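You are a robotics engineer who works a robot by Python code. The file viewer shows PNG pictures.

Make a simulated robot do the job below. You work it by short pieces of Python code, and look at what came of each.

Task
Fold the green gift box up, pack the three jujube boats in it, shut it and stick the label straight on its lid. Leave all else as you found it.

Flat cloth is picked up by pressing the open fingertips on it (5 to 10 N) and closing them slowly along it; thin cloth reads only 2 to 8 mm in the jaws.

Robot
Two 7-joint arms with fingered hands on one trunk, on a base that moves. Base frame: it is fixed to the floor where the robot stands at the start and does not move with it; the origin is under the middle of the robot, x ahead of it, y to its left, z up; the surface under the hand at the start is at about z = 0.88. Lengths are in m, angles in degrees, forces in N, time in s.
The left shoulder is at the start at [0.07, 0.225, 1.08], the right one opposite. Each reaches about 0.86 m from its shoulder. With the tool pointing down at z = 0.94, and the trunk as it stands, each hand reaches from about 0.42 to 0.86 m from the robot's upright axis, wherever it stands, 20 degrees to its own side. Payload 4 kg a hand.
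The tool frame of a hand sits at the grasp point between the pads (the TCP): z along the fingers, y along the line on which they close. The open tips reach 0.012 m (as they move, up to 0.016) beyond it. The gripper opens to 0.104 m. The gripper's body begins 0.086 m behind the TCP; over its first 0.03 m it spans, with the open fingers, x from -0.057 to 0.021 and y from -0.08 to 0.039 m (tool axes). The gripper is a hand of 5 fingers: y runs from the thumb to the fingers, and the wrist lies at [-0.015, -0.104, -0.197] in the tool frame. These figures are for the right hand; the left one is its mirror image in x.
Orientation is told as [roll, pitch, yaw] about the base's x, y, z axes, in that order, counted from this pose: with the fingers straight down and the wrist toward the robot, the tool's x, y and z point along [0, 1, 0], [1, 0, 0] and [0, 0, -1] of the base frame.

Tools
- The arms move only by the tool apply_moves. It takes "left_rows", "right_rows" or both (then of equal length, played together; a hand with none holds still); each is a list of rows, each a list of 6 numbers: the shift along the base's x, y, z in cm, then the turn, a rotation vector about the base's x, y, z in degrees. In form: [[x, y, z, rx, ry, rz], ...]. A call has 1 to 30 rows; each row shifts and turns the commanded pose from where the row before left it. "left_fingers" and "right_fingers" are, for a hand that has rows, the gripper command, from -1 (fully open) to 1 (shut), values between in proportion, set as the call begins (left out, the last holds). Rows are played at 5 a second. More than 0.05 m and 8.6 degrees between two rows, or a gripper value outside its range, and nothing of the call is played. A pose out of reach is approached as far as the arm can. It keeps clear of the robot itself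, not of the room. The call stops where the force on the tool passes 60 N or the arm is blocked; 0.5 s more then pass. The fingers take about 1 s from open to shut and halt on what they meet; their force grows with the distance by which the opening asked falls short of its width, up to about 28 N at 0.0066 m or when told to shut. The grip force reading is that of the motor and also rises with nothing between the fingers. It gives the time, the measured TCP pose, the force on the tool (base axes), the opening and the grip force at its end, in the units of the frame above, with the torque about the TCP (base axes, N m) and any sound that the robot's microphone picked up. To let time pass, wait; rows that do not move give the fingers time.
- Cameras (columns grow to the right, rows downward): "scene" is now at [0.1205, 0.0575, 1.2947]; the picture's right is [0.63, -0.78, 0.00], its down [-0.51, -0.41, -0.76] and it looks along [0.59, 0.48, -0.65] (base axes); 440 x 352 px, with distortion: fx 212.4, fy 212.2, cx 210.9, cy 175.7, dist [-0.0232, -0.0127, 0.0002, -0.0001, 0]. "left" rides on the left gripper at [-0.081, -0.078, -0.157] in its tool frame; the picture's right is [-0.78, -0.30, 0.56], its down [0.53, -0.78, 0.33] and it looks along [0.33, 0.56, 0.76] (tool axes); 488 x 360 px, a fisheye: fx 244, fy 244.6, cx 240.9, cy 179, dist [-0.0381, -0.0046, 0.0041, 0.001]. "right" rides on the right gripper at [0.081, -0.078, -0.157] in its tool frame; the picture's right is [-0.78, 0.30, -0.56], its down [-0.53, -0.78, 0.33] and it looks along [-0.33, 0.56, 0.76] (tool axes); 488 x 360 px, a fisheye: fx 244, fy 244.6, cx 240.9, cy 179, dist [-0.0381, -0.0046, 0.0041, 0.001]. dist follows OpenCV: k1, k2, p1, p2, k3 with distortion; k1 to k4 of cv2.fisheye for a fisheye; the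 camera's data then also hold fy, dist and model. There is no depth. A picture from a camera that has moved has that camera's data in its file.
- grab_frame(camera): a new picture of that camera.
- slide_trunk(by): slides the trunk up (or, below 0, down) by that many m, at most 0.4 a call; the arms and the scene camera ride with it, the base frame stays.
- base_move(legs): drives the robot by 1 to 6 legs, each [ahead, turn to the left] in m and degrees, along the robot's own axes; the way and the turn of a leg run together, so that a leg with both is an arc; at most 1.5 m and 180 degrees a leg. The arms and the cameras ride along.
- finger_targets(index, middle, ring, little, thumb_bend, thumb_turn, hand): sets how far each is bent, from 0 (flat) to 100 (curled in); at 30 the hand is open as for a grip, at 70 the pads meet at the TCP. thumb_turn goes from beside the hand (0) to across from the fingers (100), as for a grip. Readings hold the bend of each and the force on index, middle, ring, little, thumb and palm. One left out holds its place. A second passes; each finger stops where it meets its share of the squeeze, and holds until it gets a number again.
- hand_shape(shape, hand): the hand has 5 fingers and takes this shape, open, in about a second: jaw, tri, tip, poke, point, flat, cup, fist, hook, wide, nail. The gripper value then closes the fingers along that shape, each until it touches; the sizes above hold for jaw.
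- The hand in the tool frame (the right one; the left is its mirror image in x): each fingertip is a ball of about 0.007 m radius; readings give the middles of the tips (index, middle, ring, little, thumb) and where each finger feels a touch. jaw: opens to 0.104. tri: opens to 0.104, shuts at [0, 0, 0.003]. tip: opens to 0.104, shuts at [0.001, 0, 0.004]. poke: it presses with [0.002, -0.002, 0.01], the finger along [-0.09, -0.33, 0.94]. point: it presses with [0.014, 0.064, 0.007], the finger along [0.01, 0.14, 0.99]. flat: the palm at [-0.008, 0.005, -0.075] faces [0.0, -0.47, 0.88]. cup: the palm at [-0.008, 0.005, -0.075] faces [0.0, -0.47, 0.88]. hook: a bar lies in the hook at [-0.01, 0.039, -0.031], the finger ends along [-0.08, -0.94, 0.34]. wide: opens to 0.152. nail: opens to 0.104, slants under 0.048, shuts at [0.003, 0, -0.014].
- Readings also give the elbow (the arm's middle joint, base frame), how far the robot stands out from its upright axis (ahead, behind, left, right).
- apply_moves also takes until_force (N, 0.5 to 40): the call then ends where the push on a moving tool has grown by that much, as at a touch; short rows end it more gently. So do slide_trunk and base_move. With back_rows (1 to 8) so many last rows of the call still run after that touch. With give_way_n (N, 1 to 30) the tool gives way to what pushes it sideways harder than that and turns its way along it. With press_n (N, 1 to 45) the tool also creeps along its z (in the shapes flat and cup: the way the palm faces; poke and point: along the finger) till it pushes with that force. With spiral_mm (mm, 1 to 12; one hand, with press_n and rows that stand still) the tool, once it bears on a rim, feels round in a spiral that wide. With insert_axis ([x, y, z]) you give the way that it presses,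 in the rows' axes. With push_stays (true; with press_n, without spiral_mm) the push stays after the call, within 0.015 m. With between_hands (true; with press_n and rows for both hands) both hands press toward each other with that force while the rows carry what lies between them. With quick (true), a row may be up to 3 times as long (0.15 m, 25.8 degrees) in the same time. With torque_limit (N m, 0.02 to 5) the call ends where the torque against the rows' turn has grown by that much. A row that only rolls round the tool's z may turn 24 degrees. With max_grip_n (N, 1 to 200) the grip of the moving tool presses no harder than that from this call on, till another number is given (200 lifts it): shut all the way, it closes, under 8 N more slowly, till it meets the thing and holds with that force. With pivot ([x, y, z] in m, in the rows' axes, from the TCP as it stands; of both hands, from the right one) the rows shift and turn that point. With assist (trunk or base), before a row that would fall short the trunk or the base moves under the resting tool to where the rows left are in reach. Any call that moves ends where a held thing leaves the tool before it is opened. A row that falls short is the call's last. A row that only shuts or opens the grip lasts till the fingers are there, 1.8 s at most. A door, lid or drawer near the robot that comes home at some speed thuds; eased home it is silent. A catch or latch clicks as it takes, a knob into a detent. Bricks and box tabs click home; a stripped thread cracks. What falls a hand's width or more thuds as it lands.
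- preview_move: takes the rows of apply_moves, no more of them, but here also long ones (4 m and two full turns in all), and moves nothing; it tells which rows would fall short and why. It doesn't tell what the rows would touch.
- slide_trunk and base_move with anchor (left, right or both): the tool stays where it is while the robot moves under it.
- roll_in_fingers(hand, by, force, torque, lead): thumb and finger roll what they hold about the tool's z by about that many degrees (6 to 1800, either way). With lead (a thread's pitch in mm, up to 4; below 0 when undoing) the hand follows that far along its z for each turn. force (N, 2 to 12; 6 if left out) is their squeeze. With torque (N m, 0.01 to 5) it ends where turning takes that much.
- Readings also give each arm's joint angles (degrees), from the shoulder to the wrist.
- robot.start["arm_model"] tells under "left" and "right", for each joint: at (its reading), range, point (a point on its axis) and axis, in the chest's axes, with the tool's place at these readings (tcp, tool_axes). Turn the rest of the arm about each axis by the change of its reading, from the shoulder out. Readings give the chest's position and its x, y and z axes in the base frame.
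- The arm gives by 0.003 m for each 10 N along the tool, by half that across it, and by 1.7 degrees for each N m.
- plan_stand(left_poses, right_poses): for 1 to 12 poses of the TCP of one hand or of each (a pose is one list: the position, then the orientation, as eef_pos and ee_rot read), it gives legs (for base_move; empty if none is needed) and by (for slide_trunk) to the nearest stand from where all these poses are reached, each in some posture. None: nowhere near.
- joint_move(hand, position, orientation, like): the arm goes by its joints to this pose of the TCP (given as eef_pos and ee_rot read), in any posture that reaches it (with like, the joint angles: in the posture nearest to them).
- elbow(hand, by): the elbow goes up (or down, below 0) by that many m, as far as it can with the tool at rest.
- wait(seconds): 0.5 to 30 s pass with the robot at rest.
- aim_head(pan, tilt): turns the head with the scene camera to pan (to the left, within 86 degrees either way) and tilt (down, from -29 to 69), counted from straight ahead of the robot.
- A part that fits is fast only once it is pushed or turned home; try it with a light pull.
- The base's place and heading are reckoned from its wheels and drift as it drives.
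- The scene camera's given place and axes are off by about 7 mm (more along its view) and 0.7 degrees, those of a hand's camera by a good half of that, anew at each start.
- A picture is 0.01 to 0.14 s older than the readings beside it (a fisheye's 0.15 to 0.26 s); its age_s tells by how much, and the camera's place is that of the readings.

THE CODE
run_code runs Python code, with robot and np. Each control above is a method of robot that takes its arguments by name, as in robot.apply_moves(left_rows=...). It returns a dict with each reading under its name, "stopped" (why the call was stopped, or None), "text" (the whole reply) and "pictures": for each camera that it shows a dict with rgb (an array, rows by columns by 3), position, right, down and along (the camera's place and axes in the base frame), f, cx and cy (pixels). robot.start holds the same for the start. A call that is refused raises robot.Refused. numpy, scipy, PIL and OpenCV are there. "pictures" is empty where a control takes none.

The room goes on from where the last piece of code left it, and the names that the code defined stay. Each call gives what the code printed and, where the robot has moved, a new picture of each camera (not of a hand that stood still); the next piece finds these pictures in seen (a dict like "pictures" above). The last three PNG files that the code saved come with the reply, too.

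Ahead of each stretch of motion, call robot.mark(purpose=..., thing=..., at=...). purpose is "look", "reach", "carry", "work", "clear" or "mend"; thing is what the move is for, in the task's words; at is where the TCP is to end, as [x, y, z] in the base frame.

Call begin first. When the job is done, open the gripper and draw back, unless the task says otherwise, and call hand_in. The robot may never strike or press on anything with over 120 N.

Request:
begin()

```text
The code runs in /workdir/runs/start0.
t: 0.0
left_eef_pos: [0.3744, 0.3897, 1.0562]
left_ee_rot: [0.0, 0.0, 0.0]
left_ft_force: [-0.4, 0.2, 0.0]
left_torque: [0.03, -0.02, 0.03]
left_finger_gap: 0.1034
left_gripper_force: 0.1
left_shape: jaw
left_bend: [30.0, 30.0, 30.0, 30.0, 30.0, 97.0]
left_finger forces: [0.0, 0.1, 0.0, 0.0, 0.1, 0.1]
left_fingertips: [[-0.006, 0.0578, 0.0028], [0.0097, 0.0589, 0.0032], [0.0284, 0.0594, -0.0002], [0.0424, 0.0569, -0.0188], [0.0001, -0.0587, 0.0018]]
left_joint angles: [14.3, 80.8, 31.8, 127.4, 88.5, -102.1, 33.0]
left_elbow: [0.0954, 0.5533, 1.0442]
right_eef_pos: [0.5024, 0.0786, 1.1119]
right_ee_rot: [0.0, 0.1, -0.1]
right_ft_force: [0.6, -0.2, -0.3]
right_torque: [-0.03, 0.01, -0.02]
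right_finger_gap: 0.1035
right_gripper_force: 0.1
right_shape: jaw
right_bend: [30.0, 30.0, 30.0, 30.0, 30.0, 97.0]
right_finger forces: [0.1, 0.0, 0.0, 0.1, 0.0, 0.0]
right_fingertips: [[0.0064, 0.0583, 0.0023], [-0.0115, 0.0582, 0.004], [-0.0279, 0.0591, -0.0002], [-0.0432, 0.057, -0.019], [0.0001, -0.0593, 0.0016]]
right_joint angles: [115.7, 5.3, -78.8, 86.9, -101.9, 99.4, -100.5]
right_elbow: [0.3636, -0.2354, 1.2259]
trunk travel left (down, up): [-0.575, 0.365]
robot x, y, heading: [0.001, -0.0045, -0.3]
stands out: [0.579, 0.27, 0.624, 0.308]
chest position: [0.0008, -0.0003, 1.0808]
chest axes: [[1.0, 0.0, -0.0002], [0.0, 1.0, -0.0002], [0.0002, 0.0002, 1.0]]
head pan, tilt: [39.2, 40.8]
at 0 s; pictures: scene, right, left
```

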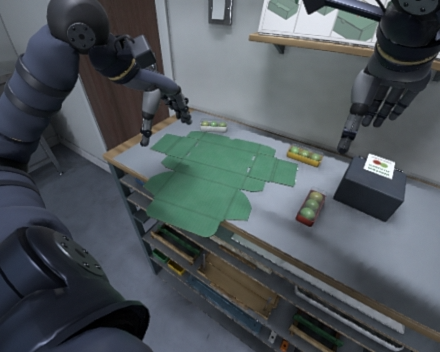

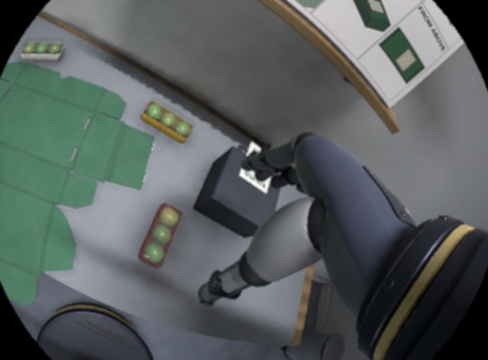

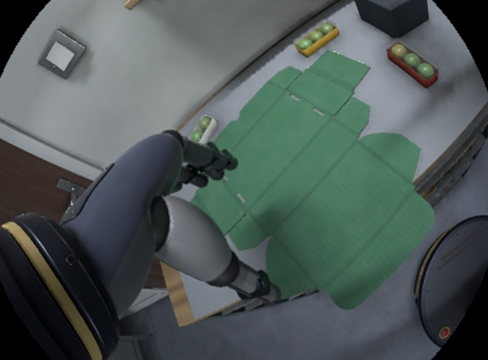

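```python
import os, cv2
from PIL import Image
print(os.getcwd(), os.listdir('.'))
print(robot.start.keys())
for k,v in robot.start['pictures'].items():
    print(k,{kk:(vv if kk!='rgb' else vv.shape) for kk,vv in v.items()})
    Image.fromarray(v['rgb']).resize((v['rgb'].shape[1]*3,v['rgb'].shape[0]*3),Image.LANCZOS).save(f's_{k}.png')
print(robot.start['arm_model'])
print([m for m in dir(robot) if not m.startswith('_')])
```

```text
/workdir/runs/start0 ['now.json', '.link', '.new', '.mark', '.shown', 'printed.txt', 'pics']
dict_keys(['stopped', 'text', 't', 'left_eef_pos', 'left_ee_rot', 'left_ft_force', 'left_torque', 'left_finger_gap', 'left_gripper_force', 'left_shape', 'left_bend', 'left_finger forces', 'left_fingertips', 'left_joint angles', 'left_elbow', 'right_eef_pos', 'right_ee_rot', 'right_ft_force', 'right_torque', 'right_finger_gap', 'right_gripper_force', 'right_shape', 'right_bend', 'right_finger forces', 'right_fingertips', 'right_joint angles', 'right_elbow', 'trunk travel left (down, up)', 'robot x, y, heading', 'stands out', 'chest position', 'chest axes', 'head pan, tilt', 'pictures', 'arm_model'])
scene {'position': array([0.1205, 0.0575, 1.2947]), 'right': array([ 6.316e-01, -7.753e-01,  1.000e-04]), 'down': array([-0.5067, -0.4129, -0.7568]), 'along': array([ 0.5868,  0.478 , -0.6536]), 'f': 212.4, 'cx': 210.9, 'cy': 175.7, 'fy': 212.2, 'dist': array([-0.0232, -0.0127,  0.0002, -0.0001,  0.    ]), 'model': 'radial', 'age_s': 0.028, 'rgb': (352, 440, 3)}
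right {'position': array([0.4258, 0.1593, 1.2683]), 'right': array([ 0.2954, -0.777 ,  0.556 ]), 'down': array([-0.7778, -0.5335, -0.3324]), 'along': array([ 0.5549, -0.3342, -0.7618]), 'f': 244.0, 'cx': 240.9, 'cy': 179.0, 'fy': 244.6, 'dist': array([-0.0381, -0.0046,  0.0041,  0.001 ]), 'model': 'fisheye', 'age_s': 0.233, 'rgb': (360, 488, 3)}
left {'position': array([0.298 , 0.3072, 1.2142]), 'right': array([-0.2967, -0.7758, -0.5568]), 'down': array([-0.7759,  0.5357, -0.3332]), 'along': array([ 0.5568,  0.3331, -0.761 ]), 'f': 244.0, 'cx': 240.9, 'cy': 179.0, 'fy': 244.6, 'dist': array([-0.0381, -0.0046,  0.0041,  0.001 ]), 'model': 'fisheye', 'age_s': 0.219, 'rgb': (360, 488, 3)}
{'left': {'at': [14.28, 80.82, 31.76, 127.43, 88.52, -102.08, 33.05], 'range': [[-66.0, 170.0], [-23.0, 147.0], [-147.0, 147.0], [2.0, 144.0], [-164.0, 164.0], [-115.0, 115.0], [-172.0, 172.0]], 'point': [[0.0698, 0.1548, 0.0001], [0.0698, 0.2248, 0.0001], [0.0737, 0.3225, -0.0152], [0.0967, 0.5522, -0.0366], [0.1583, 0.516, 0.0352], [0.2697, 0.4036, 0.1744], [0.3028, 0.4036, 0.1305]], 'axis': [[0.0, -1.0, -0.0002], [0.9691, -0.0001, 0.2468], [-0.0394, -0.9872, 0.1544], [0.7173, -0.1355, -0.6835], [-0.5285, 0.5334, -0.6604], [-0.4354, -0.8382, -0.3284], [-0.602, -0.0002, 0.7985]], 'slides': [False, False, False, False, False, False, False], 'tcp': [0.3742, 0.3886, -0.0228], 'tool_axes': [[0.0, 1.0, 0.0002], [1.0, 0.0, 0.0002], [0.0002, 0.0002, -1.0]]}, 'right': {'at': [115.67, 5.32, -78.76, 86.89, -101.9, 99.37, -100.49], 'range': [[-66.0, 170.0], [-23.0, 147.0], [-147.0, 147.0], [2.0, 144.0], [-164.0, 164.0], [-115.0, 115.0], [-172.0, 172.0]], 'point': [[0.0698, -0.1552, 0.0], [0.0698, -0.2252, 0.0], [0.1587, -0.2344, 0.0427], [0.3659, -0.2363, 0.1467], [0.3884, -0.143, 0.1788], [0.3981,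 0.0615, 0.229], [0.4312, 0.0615, 0.185]], 'axis': [[0.0, -1.0, -0.0002], [0.4334, 0.0002, -0.9012], [0.8973, -0.0928, 0.4315], [-0.4413, -0.1943, 0.8761], [0.0462, 0.9701, 0.2384], [-0.7859, 0.1826, -0.5908], [0.6009, -0.0001, -0.7993]], 'slides': [False, False, False, False, False, False, False], 'tcp': [0.5024, 0.0765, 0.0316], 'tool_axes': [[0.0005, 1.0, 0.0003], [1.0, -0.0005, -0.0012], [-0.0012, 0.0003, -1.0]]}}
['Refused', 'start']
at 0 s; pictures: s_scene.png, s_right.png, s_left.png
```

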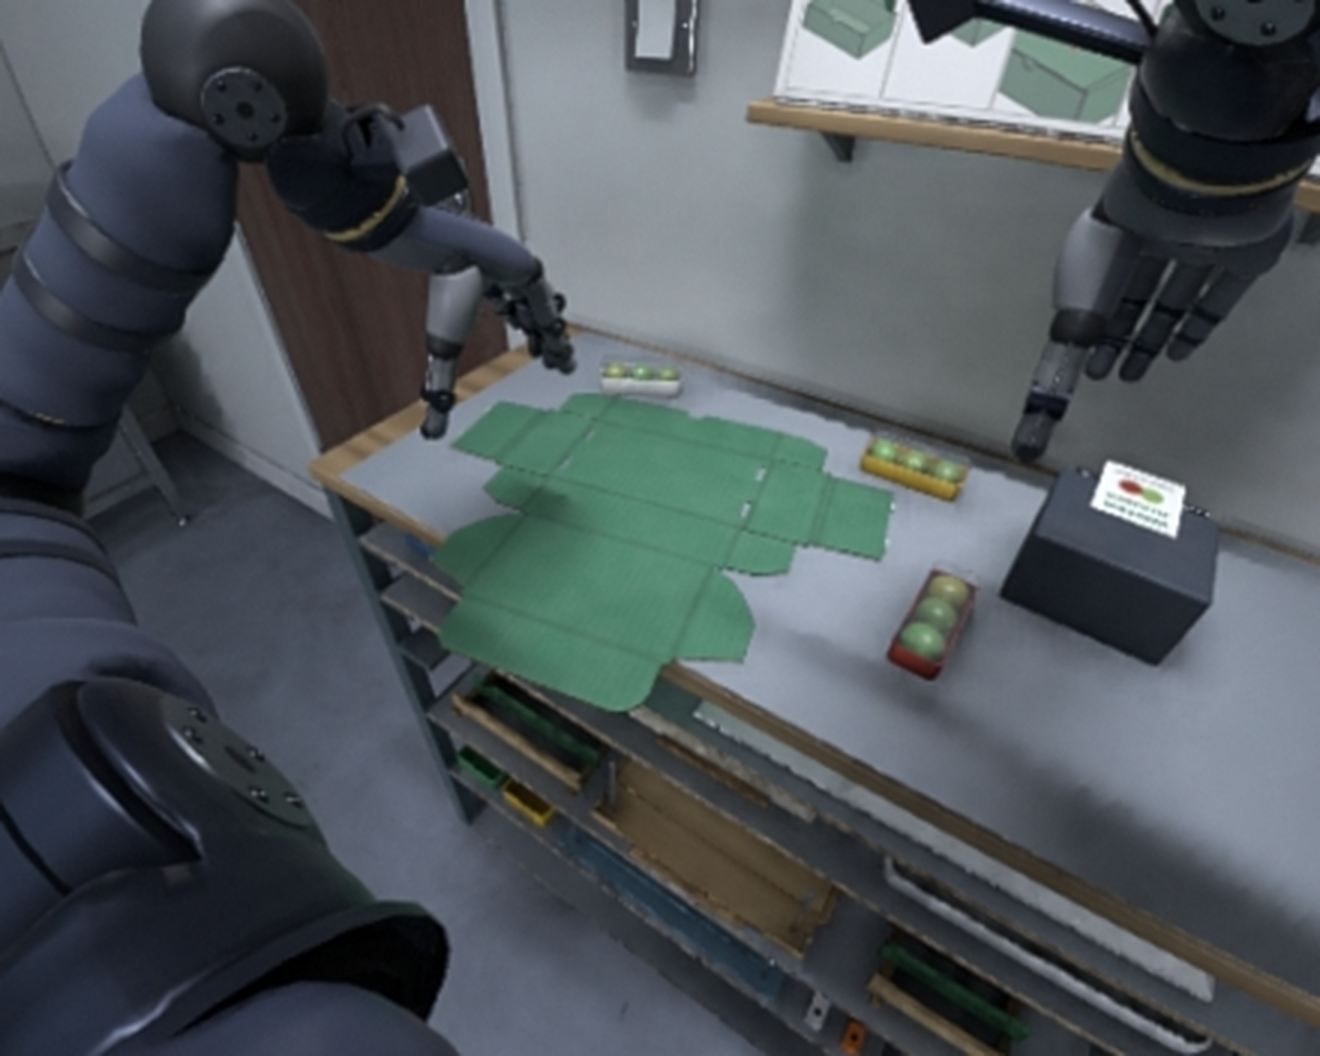

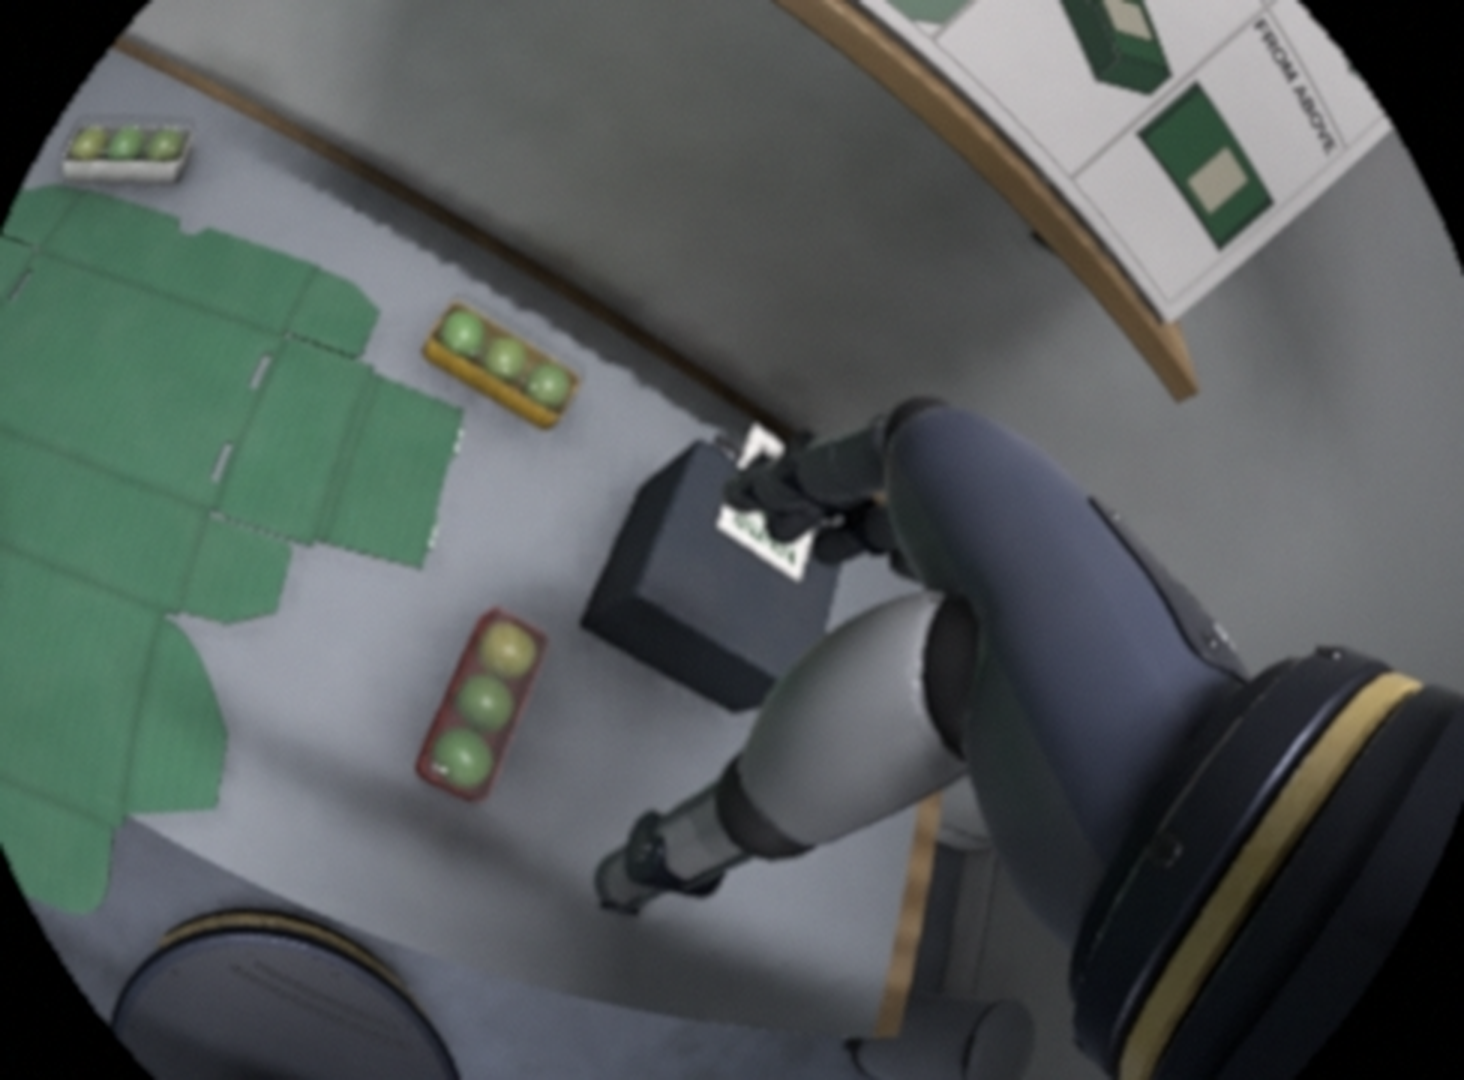

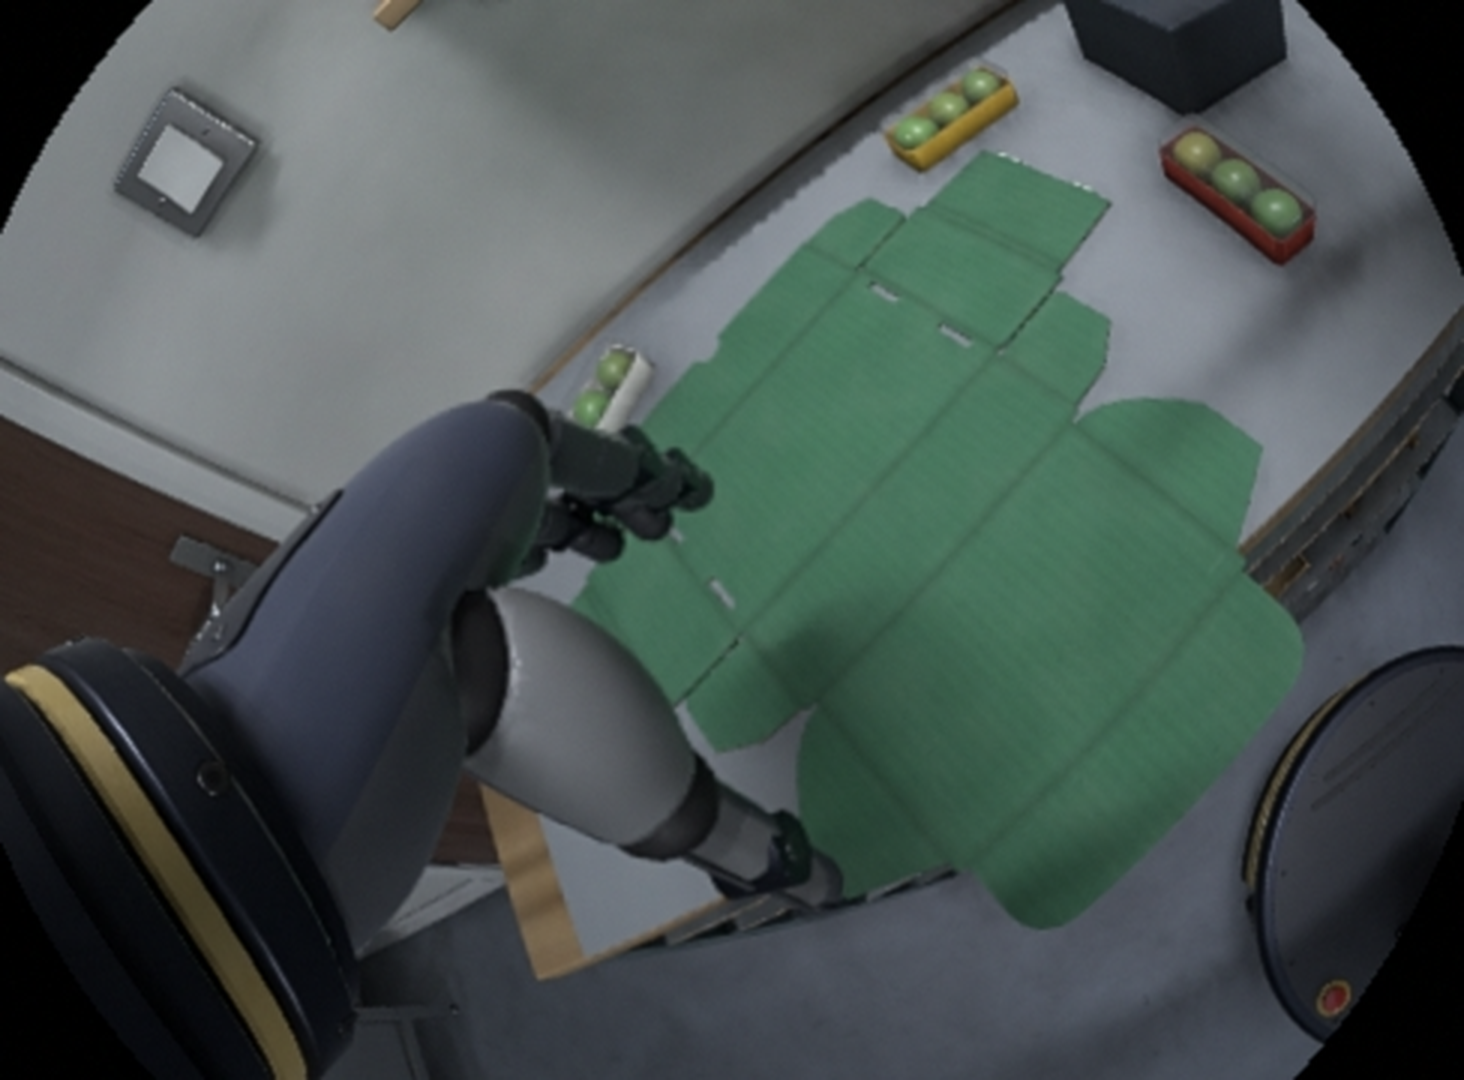

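```python
helpers = r'''
import numpy as np, cv2
from PIL import Image, ImageDraw
from scipy.spatial.transform import Rotation as Rot
def proj(cam,P):
    P=np.atleast_2d(np.asarray(P,float)); d=P-cam['position']
    x=d@cam['right']; y=d@cam['down']; z=d@cam['along']
    k=cam['dist']
    if cam['model']=='fisheye':
        r=np.hypot(x,y)+1e-12; th=np.arctan2(r,z)
        td=th*(1+k[0]*th**2+k[1]*th**4+k[2]*th**6+k[3]*th**8)
        u=cam['f']*td*x/r+cam['cx']; v=cam['fy']*td*y/r+cam['cy']
        bad=th>1.4
    else:
        zz=np.where(z>1e-3,z,1e-3)
        a=x/zz;b=y/zz;r2=a*a+b*b
        s=1+k[0]*r2+k[1]*r2**2+k[4]*r2**3
        u=cam['f']*(a*s+2*k[2]*a*b+k[3]*(r2+2*a*a))+cam['cx']
        v=cam['fy']*(b*s+k[2]*(r2+2*b*b)+2*k[3]*a*b)+cam['cy']
        bad=(z<1e-3)|(r2>3.0)
    u=np.where(bad,-1e4,u); v=np.where(bad,-1e4,v)
    return np.stack([u,v],-1)
def ray(cam,uv):
    u,v=uv; a=(u-cam['cx'])/cam['f']; b=(v-cam['cy'])/cam['fy']; k=cam['dist']
    if cam['model']=='fisheye':
        td=np.hypot(a,b)+1e-12; th=td
        for i in range(20): th=td/(1+k[0]*th**2+k[1]*th**4+k[2]*th**6+k[3]*th**8)
        d=np.array([np.sin(th)*a/td,np.sin(th)*b/td,np.cos(th)])
    else:
        x,y=a,b
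        for i in range(30):
            r2=x*x+y*y; s=1+k[0]*r2+k[1]*r2**2+k[4]*r2**3
            x=(a-(2*k[2]*x*y+k[3]*(r2+2*x*x)))/s; y=(b-(k[2]*(r2+2*y*y)+2*k[3]*x*y))/s
        d=np.array([x,y,1.]); d/=np.linalg.norm(d)
    return d[0]*cam['right']+d[1]*cam['down']+d[2]*cam['along']
def onz(cam,uv,z):
    d=ray(cam,uv); t=(z-cam['position'][2])/d[2]; return cam['position']+t*d
def tri(obs):
    A=np.zeros((3,3));b=np.zeros(3)
    for cam,uv in obs:
        d=ray(cam,uv);M=np.eye(3)-np.outer(d,d);A+=M;b+=M@cam['position']
    p=np.linalg.solve(A,b)
    return p,[float(np.linalg.norm(np.cross(p-c['position'],ray(c,uv)))) for c,uv in obs]
def ortho(cam,z,x0,x1,y0,y1,res=0.0007,grid=0.05,name=None,gain=1.0):
    H=int((x1-x0)/res);W=int((y1-y0)/res)
    X,Y=np.meshgrid(x1-np.arange(H)*res,y1-np.arange(W)*res,indexing='ij')
    uv=proj(cam,np.stack([X.ravel(),Y.ravel(),np.full(X.size,z)],-1)).reshape(H,W,2).astype(np.float32)
    im=cv2.remap(np.asarray(cam['rgb']),uv[...,0],uv[...,1],cv2.INTER_CUBIC)
    im=np.clip(im*gain,0,255).astype(np.uint8)
    if grid:
        for x in np.arange(np.ceil(x0/grid)*grid,x1,grid):
            r=int(round((x1-x)/res))
            for y in np.arange(np.ceil(y0/grid)*grid,y1,grid):
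                c=int(round((y1-y)/res)); cv2.drawMarker(im,(c,r),(255,255,0),cv2.MARKER_CROSS,7,1)
            cv2.putText(im,'%.2f'%x,(2,r+4),0,0.45,(255,255,0),1)
        for y in np.arange(np.ceil(y0/grid)*grid,y1,grid):
            c=int(round((y1-y)/res)); cv2.putText(im,'%.2f'%y,(c-16,12),0,0.45,(255,255,0),1)
    if name: Image.fromarray(im).save(name)
    return im
def big(cam,name,s=3,box=None,gain=1.0):
    im=Image.fromarray(np.clip(np.asarray(cam['rgb'])*gain,0,255).astype(np.uint8))
    if box: im=im.crop(box)
    im=im.resize((int(im.width*s),int(im.height*s)),Image.BICUBIC); im.save(name); return im
def look(cam,target,fov,name=None,size=900,gain=1.0,up=(0,0,1)):
    a=np.asarray(target,float)-cam['position']; a/=np.linalg.norm(a)
    r=np.cross(a,up); r/=np.linalg.norm(r); d=np.cross(a,r)
    f=size/2/np.tan(np.radians(fov/2))
    U,V=np.meshgrid(np.arange(size)-size/2,np.arange(size)-size/2)
    P=cam['position']+(a*f+U[...,None]*r+V[...,None]*d).reshape(-1,3)/f
    uv=proj(cam,P).reshape(size,size,2).astype(np.float32)
    im=cv2.remap(np.asarray(cam['rgb']),uv[...,0],uv[...,1],cv2.INTER_CUBIC)
    im=np.clip(im*gain,0,255).astype(np.uint8)
    if name: Image.fromarray(im).save(name)
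    return dict(position=cam['position'],right=r,down=d,along=a,f=f,fy=f,cx=size/2,cy=size/2,dist=np.zeros(5),model='radial',rgb=im)
'''
open('helpers.py','w').write(helpers); exec(helpers)
P0=robot.start['pictures']
for k in P0: ortho(P0[k],0.88,0.15,0.85,-0.15,0.8,name=f'o_{k}.png',gain=1.3)
```

```text
at 0 s; pictures: o_scene.png, o_right.png, o_left.png
```

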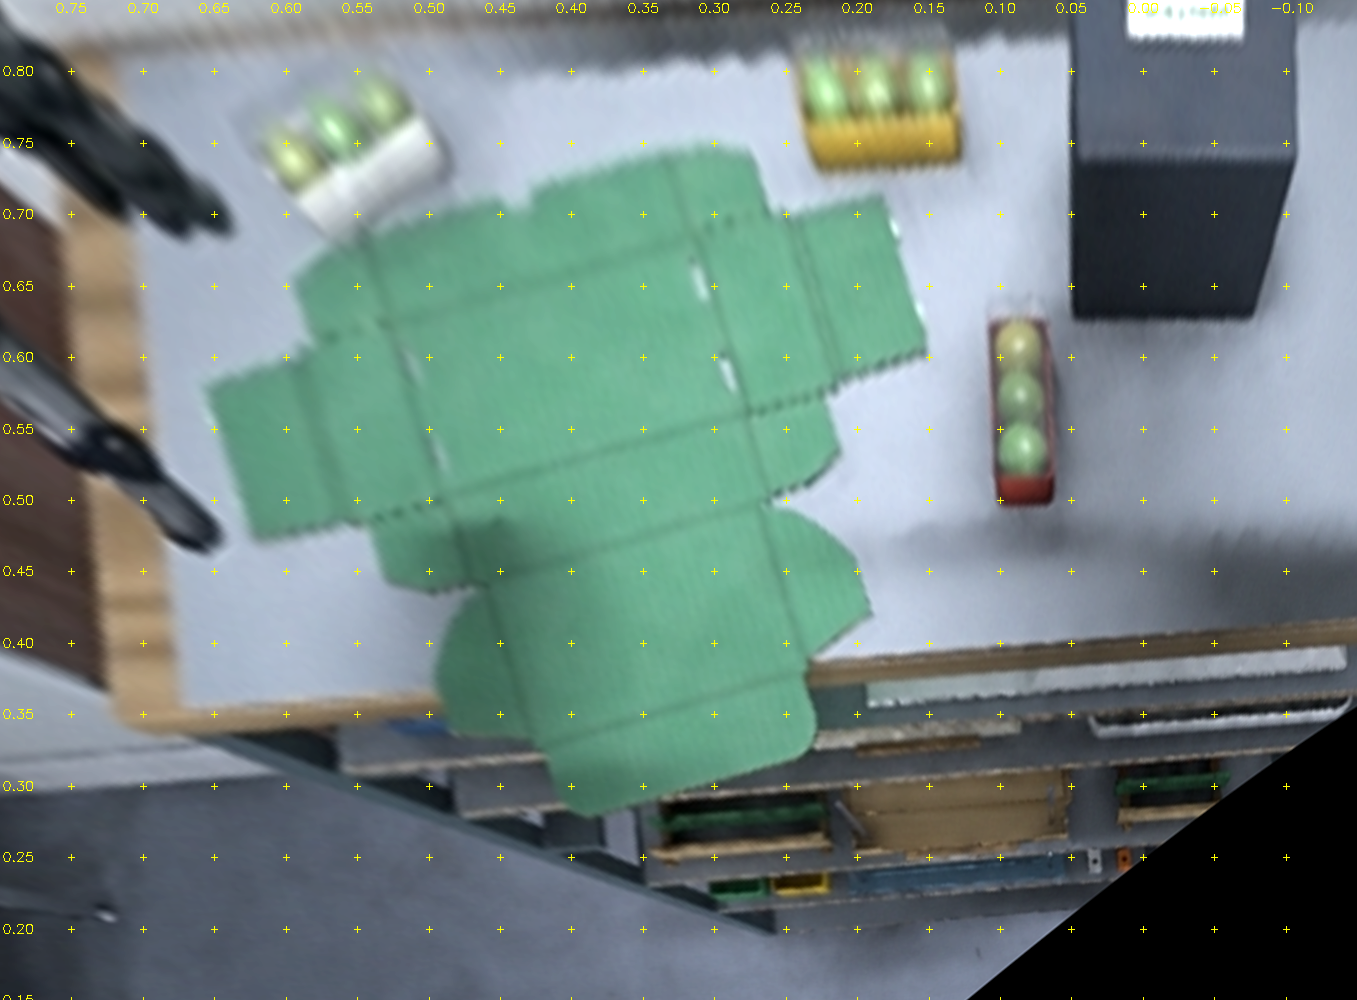

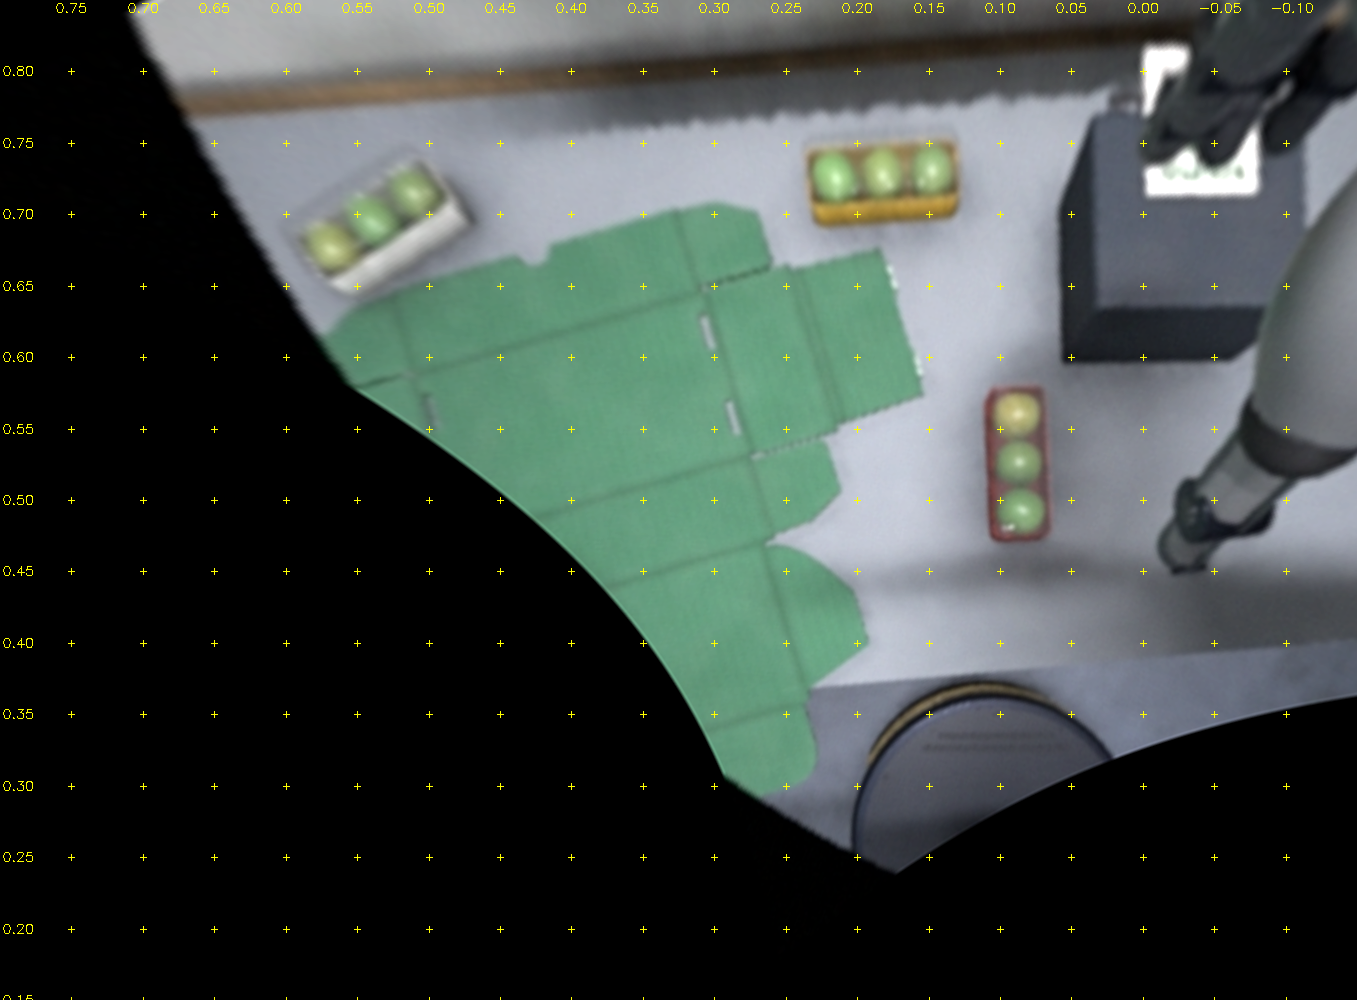

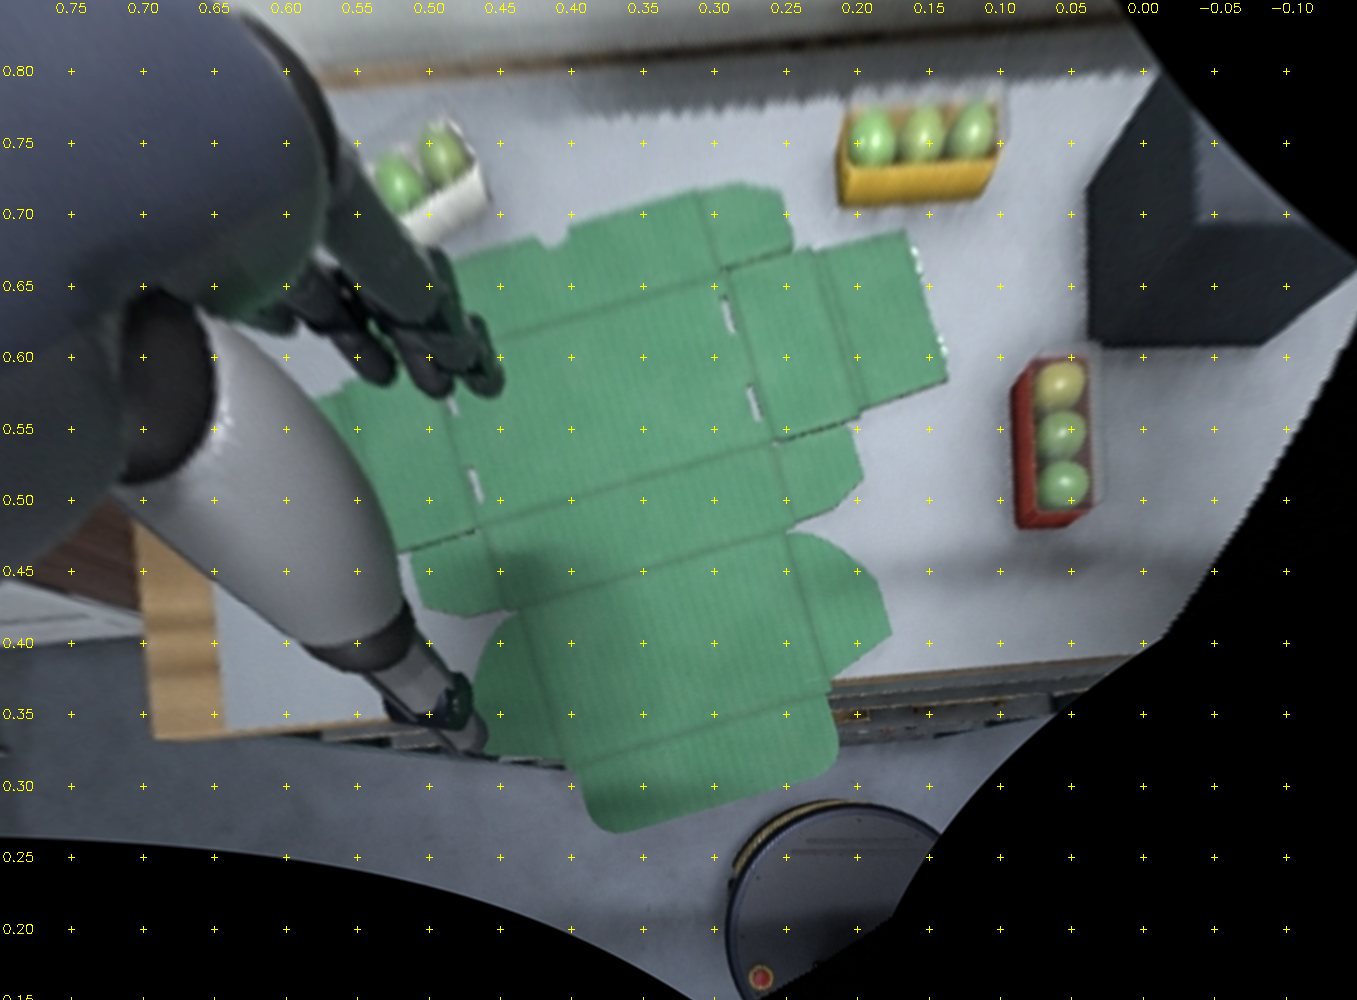

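```python
def o2w(c,r,x1=0.85,y1=0.8,res=0.0007,z=0.88): return np.array([x1-r*res,y1-c*res,z])
pts={'slotRfar':{'scene':(699,279),'right':(707,331),'left':(728,314)},
'slotRnear':{'scene':(729,373),'right':(733,418),'left':(755,402)},
'innerRfar':{'scene':(883,196),'right':(880,249),'left':(904,231)},
'innerRnear':{'scene':(928,354),'right':(923,395),'left':(948,380)},
'wingR':{'scene':(873,612),'right':(870,642),'left':(892,633)},
'slotLnear':{'scene':(438,455),'left':(475,484)},
'notch':{'scene':(518,210),'right':(536,264),'left':(553,249)}}
for n,d in pts.items():
    obs=[(P0[k],proj(P0[k],o2w(*v))[0]) for k,v in d.items()]
    p,e=tri(obs); print(n,p.round(4),np.round(e,4))
    if len(obs)==3: print('   ',[tri([obs[i],obs[j]])[0].round(4) for i,j in [(0,1),(0,2),(1,2)]])
print(np.round(ray(P0['scene'],(250,35)),3),np.round(ray(P0['right'],(390,105)),3))
v=look(P0['right'],P0['right']['position']+ray(P0['right'],(385,35)),55,'sheet_r.png',gain=1.3)
```

```text
slotRfar [0.6015 0.2904 0.9153] [0.0058 0.0016 0.0048]
    [array([0.5962, 0.2856, 0.9254]), array([0.6053, 0.2904, 0.9121]), array([0.6028, 0.2929, 0.9091])]
slotRnear [0.5466 0.2737 0.9128] [0.005  0.0024 0.0037]
    [array([0.5448, 0.2711, 0.919 ]), array([0.5497, 0.2731, 0.9095]), array([0.5462, 0.2758, 0.9096])]
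innerRfar [0.6584 0.1774 0.9109] [0.0085 0.0052 0.0043]
    [array([0.6517, 0.1755, 0.9208]), array([0.6684, 0.1744, 0.9043]), array([0.6547, 0.1809, 0.9103])]
innerRnear [0.5643 0.1492 0.9075] [0.0068 0.0053 0.0029]
    [array([0.5635, 0.1488, 0.9112]), array([0.5694, 0.1457, 0.9031]), array([0.5605, 0.1529, 0.9098])]
wingR [0.4019 0.185  0.9038] [0.0044 0.0041 0.0026]
    [array([0.4033, 0.1852, 0.9041]), array([0.4023, 0.1827, 0.9023]), array([0.4004, 0.1873, 0.9057])]
slotLnear [0.4834 0.4447 0.9265] [0.0018 0.0018]
notch [0.6429 0.4012 0.9161] [0.0055 0.0009 0.0055]
    [array([0.6361, 0.3932, 0.9274]), array([0.6403, 0.4004, 0.9183]), array([0.6487, 0.4061, 0.9052])]
[ 0.857  0.501 -0.118] [ 0.817 -0.551 -0.172]
at 0 s; pictures: sheet_r.png
```

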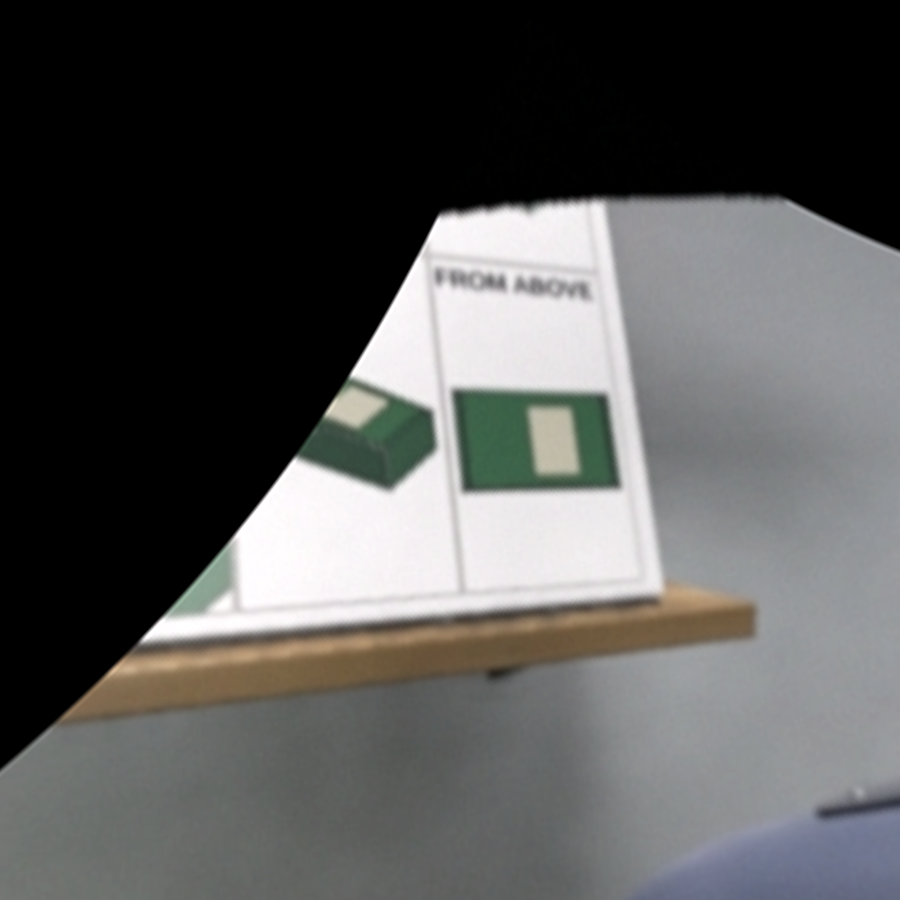

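```python
robot.mark(purpose="look",thing="instruction sheet for the gift box",at=[0.5024,0.0786,1.1119])
r=robot.aim_head(pan=12,tilt=0)
print(r['text'][:300])
g=robot.grab_frame(camera='scene'); print(g.keys())
c=g['pictures']['scene']; big(c,'h1.png',3)
```

```text
t: 1.5
left_eef_pos: [0.3744, 0.3897, 1.0562]
left_ee_rot: [0.0, 0.0, 0.0]
left_ft_force: [0.0, 0.4, -0.3]
left_torque: [0.0, 0.01, 0.01]
left_finger_gap: 0.1034
left_gripper_force: 0.0
left_shape: jaw
left_bend: [30.0, 30.0, 30.0, 30.0, 30.0, 97.0]
left_finger forces: [0.0, 0.0, 0.1, 0.0, 0.1, 0.0]
dict_keys(['stopped', 'text', 'taken', 'pictures'])
at 1 s; pictures: scene, h1.png
```

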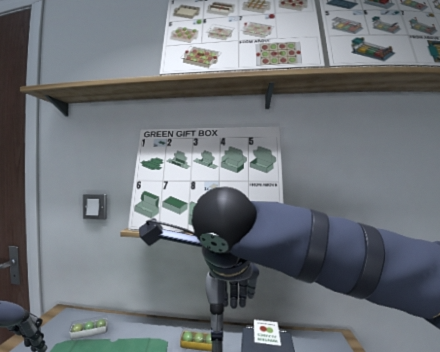

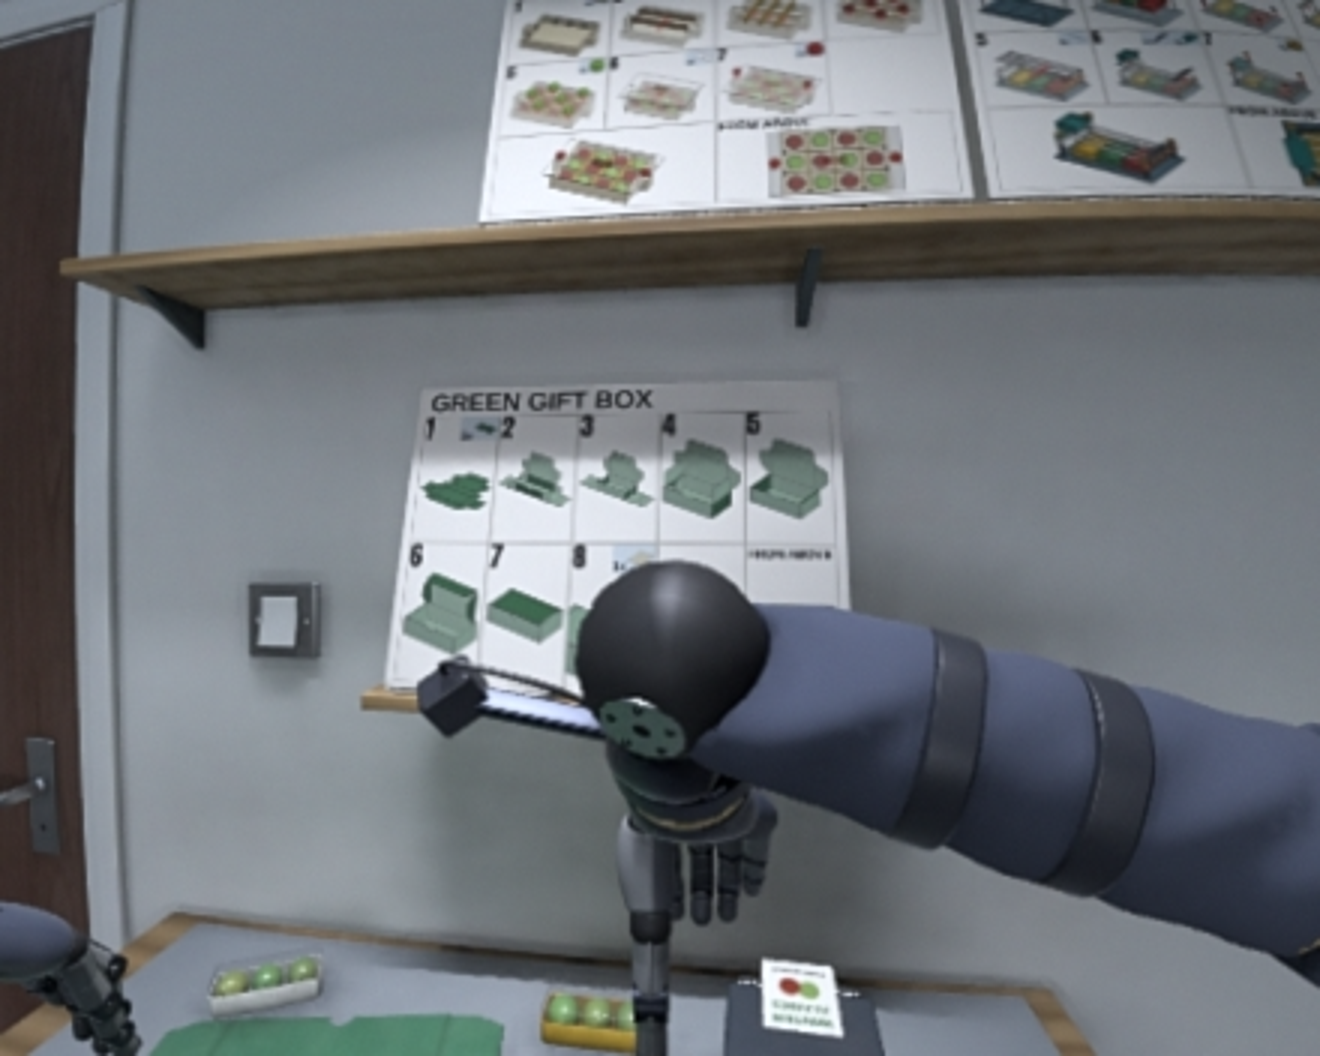

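```python
def avg(cam,n=8):
    cs=[robot.grab_frame(camera=cam)['pictures'][cam] for i in range(n)]
    c=dict(cs[-1]); c['rgb']=np.mean([np.asarray(x['rgb'],np.float32) for x in cs],0); return c
H1=avg('scene',8)
big(H1,'h2.png',9,box=(125,120,290,240),gain=1.3)
big(H1,'h3.png',12,box=(235,310,300,352),gain=1.0)
```

```text
at 1 s; pictures: h2.png, h3.png
```

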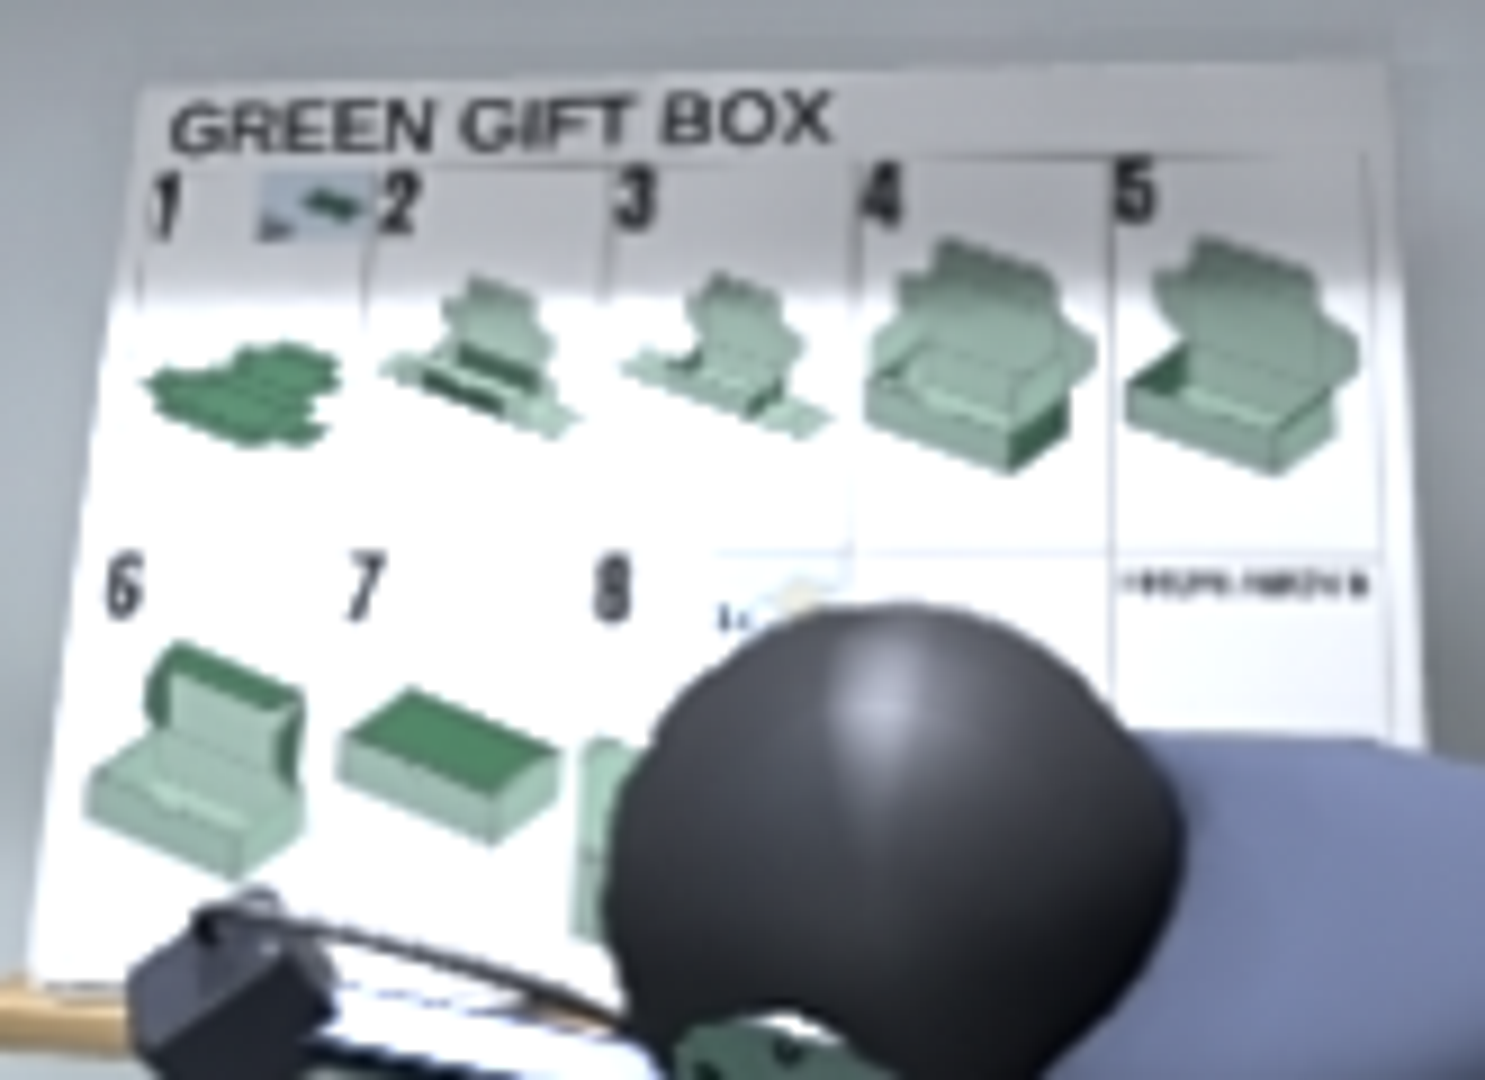

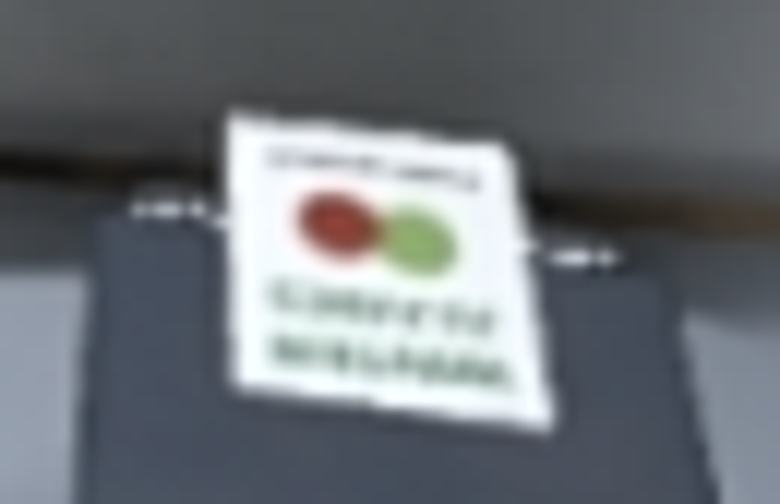

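```python
L0=avg('left',8); R0=avg('right',8); S0=P0['scene']
def bortho(cam,c,yaw,z,a0,a1,b0,b1,res=0.0004,name=None,gain=1.0,grid=0.02,ch=None):
    # a: box-forward, b: box-left
    H=int(round((a1-a0)/res));W=int(round((b1-b0)/res))
    A,B=np.meshgrid(a1-np.arange(H)*res,b1-np.arange(W)*res,indexing='ij')
    cs,sn=np.cos(np.radians(yaw)),np.sin(np.radians(yaw))
    X=c[0]+A*cs-B*sn;Y=c[1]+A*sn+B*cs
    uv=proj(cam,np.stack([X.ravel(),Y.ravel(),np.full(X.size,z)],-1)).reshape(H,W,2).astype(np.float32)
    im=cv2.remap(np.asarray(cam['rgb'],np.float32),uv[...,0],uv[...,1],cv2.INTER_CUBIC)
    if ch: im=(im-ch[0])*ch[1]+128
    im=np.ascontiguousarray(np.clip(im*gain,0,255).astype(np.uint8))
    if grid:
        for a in np.arange(np.ceil(a0/grid-1e-6)*grid,a1,grid):
            r=int(round((a1-a)/res))
            for b in np.arange(np.ceil(b0/grid-1e-6)*grid,b1,grid):
                cc=int(round((b1-b)/res)); cv2.drawMarker(im,(cc,r),(255,255,0),cv2.MARKER_CROSS,5,1)
            cv2.putText(im,'%d'%round(a*1000),(2,r+4),0,0.4,(255,255,0),1)
        for b in np.arange(np.ceil(b0/grid-1e-6)*grid,b1,grid):
            cc=int(round((b1-b)/res)); cv2.putText(im,'%d'%round(b*1000),(cc-12,12),0,0.4,(255,255,0),1)
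    if name: Image.fromarray(im).save(name)
    return im
for n,c in [('S',S0),('R',R0),('L',L0)]:
    bortho(c,(0.546,0.372),16,0.909,-0.29,0.15,-0.27,0.27,name=f'b_{n}.png',ch=(95,2.2))
```

```text
at 1 s; pictures: b_S.png, b_R.png, b_L.png
```

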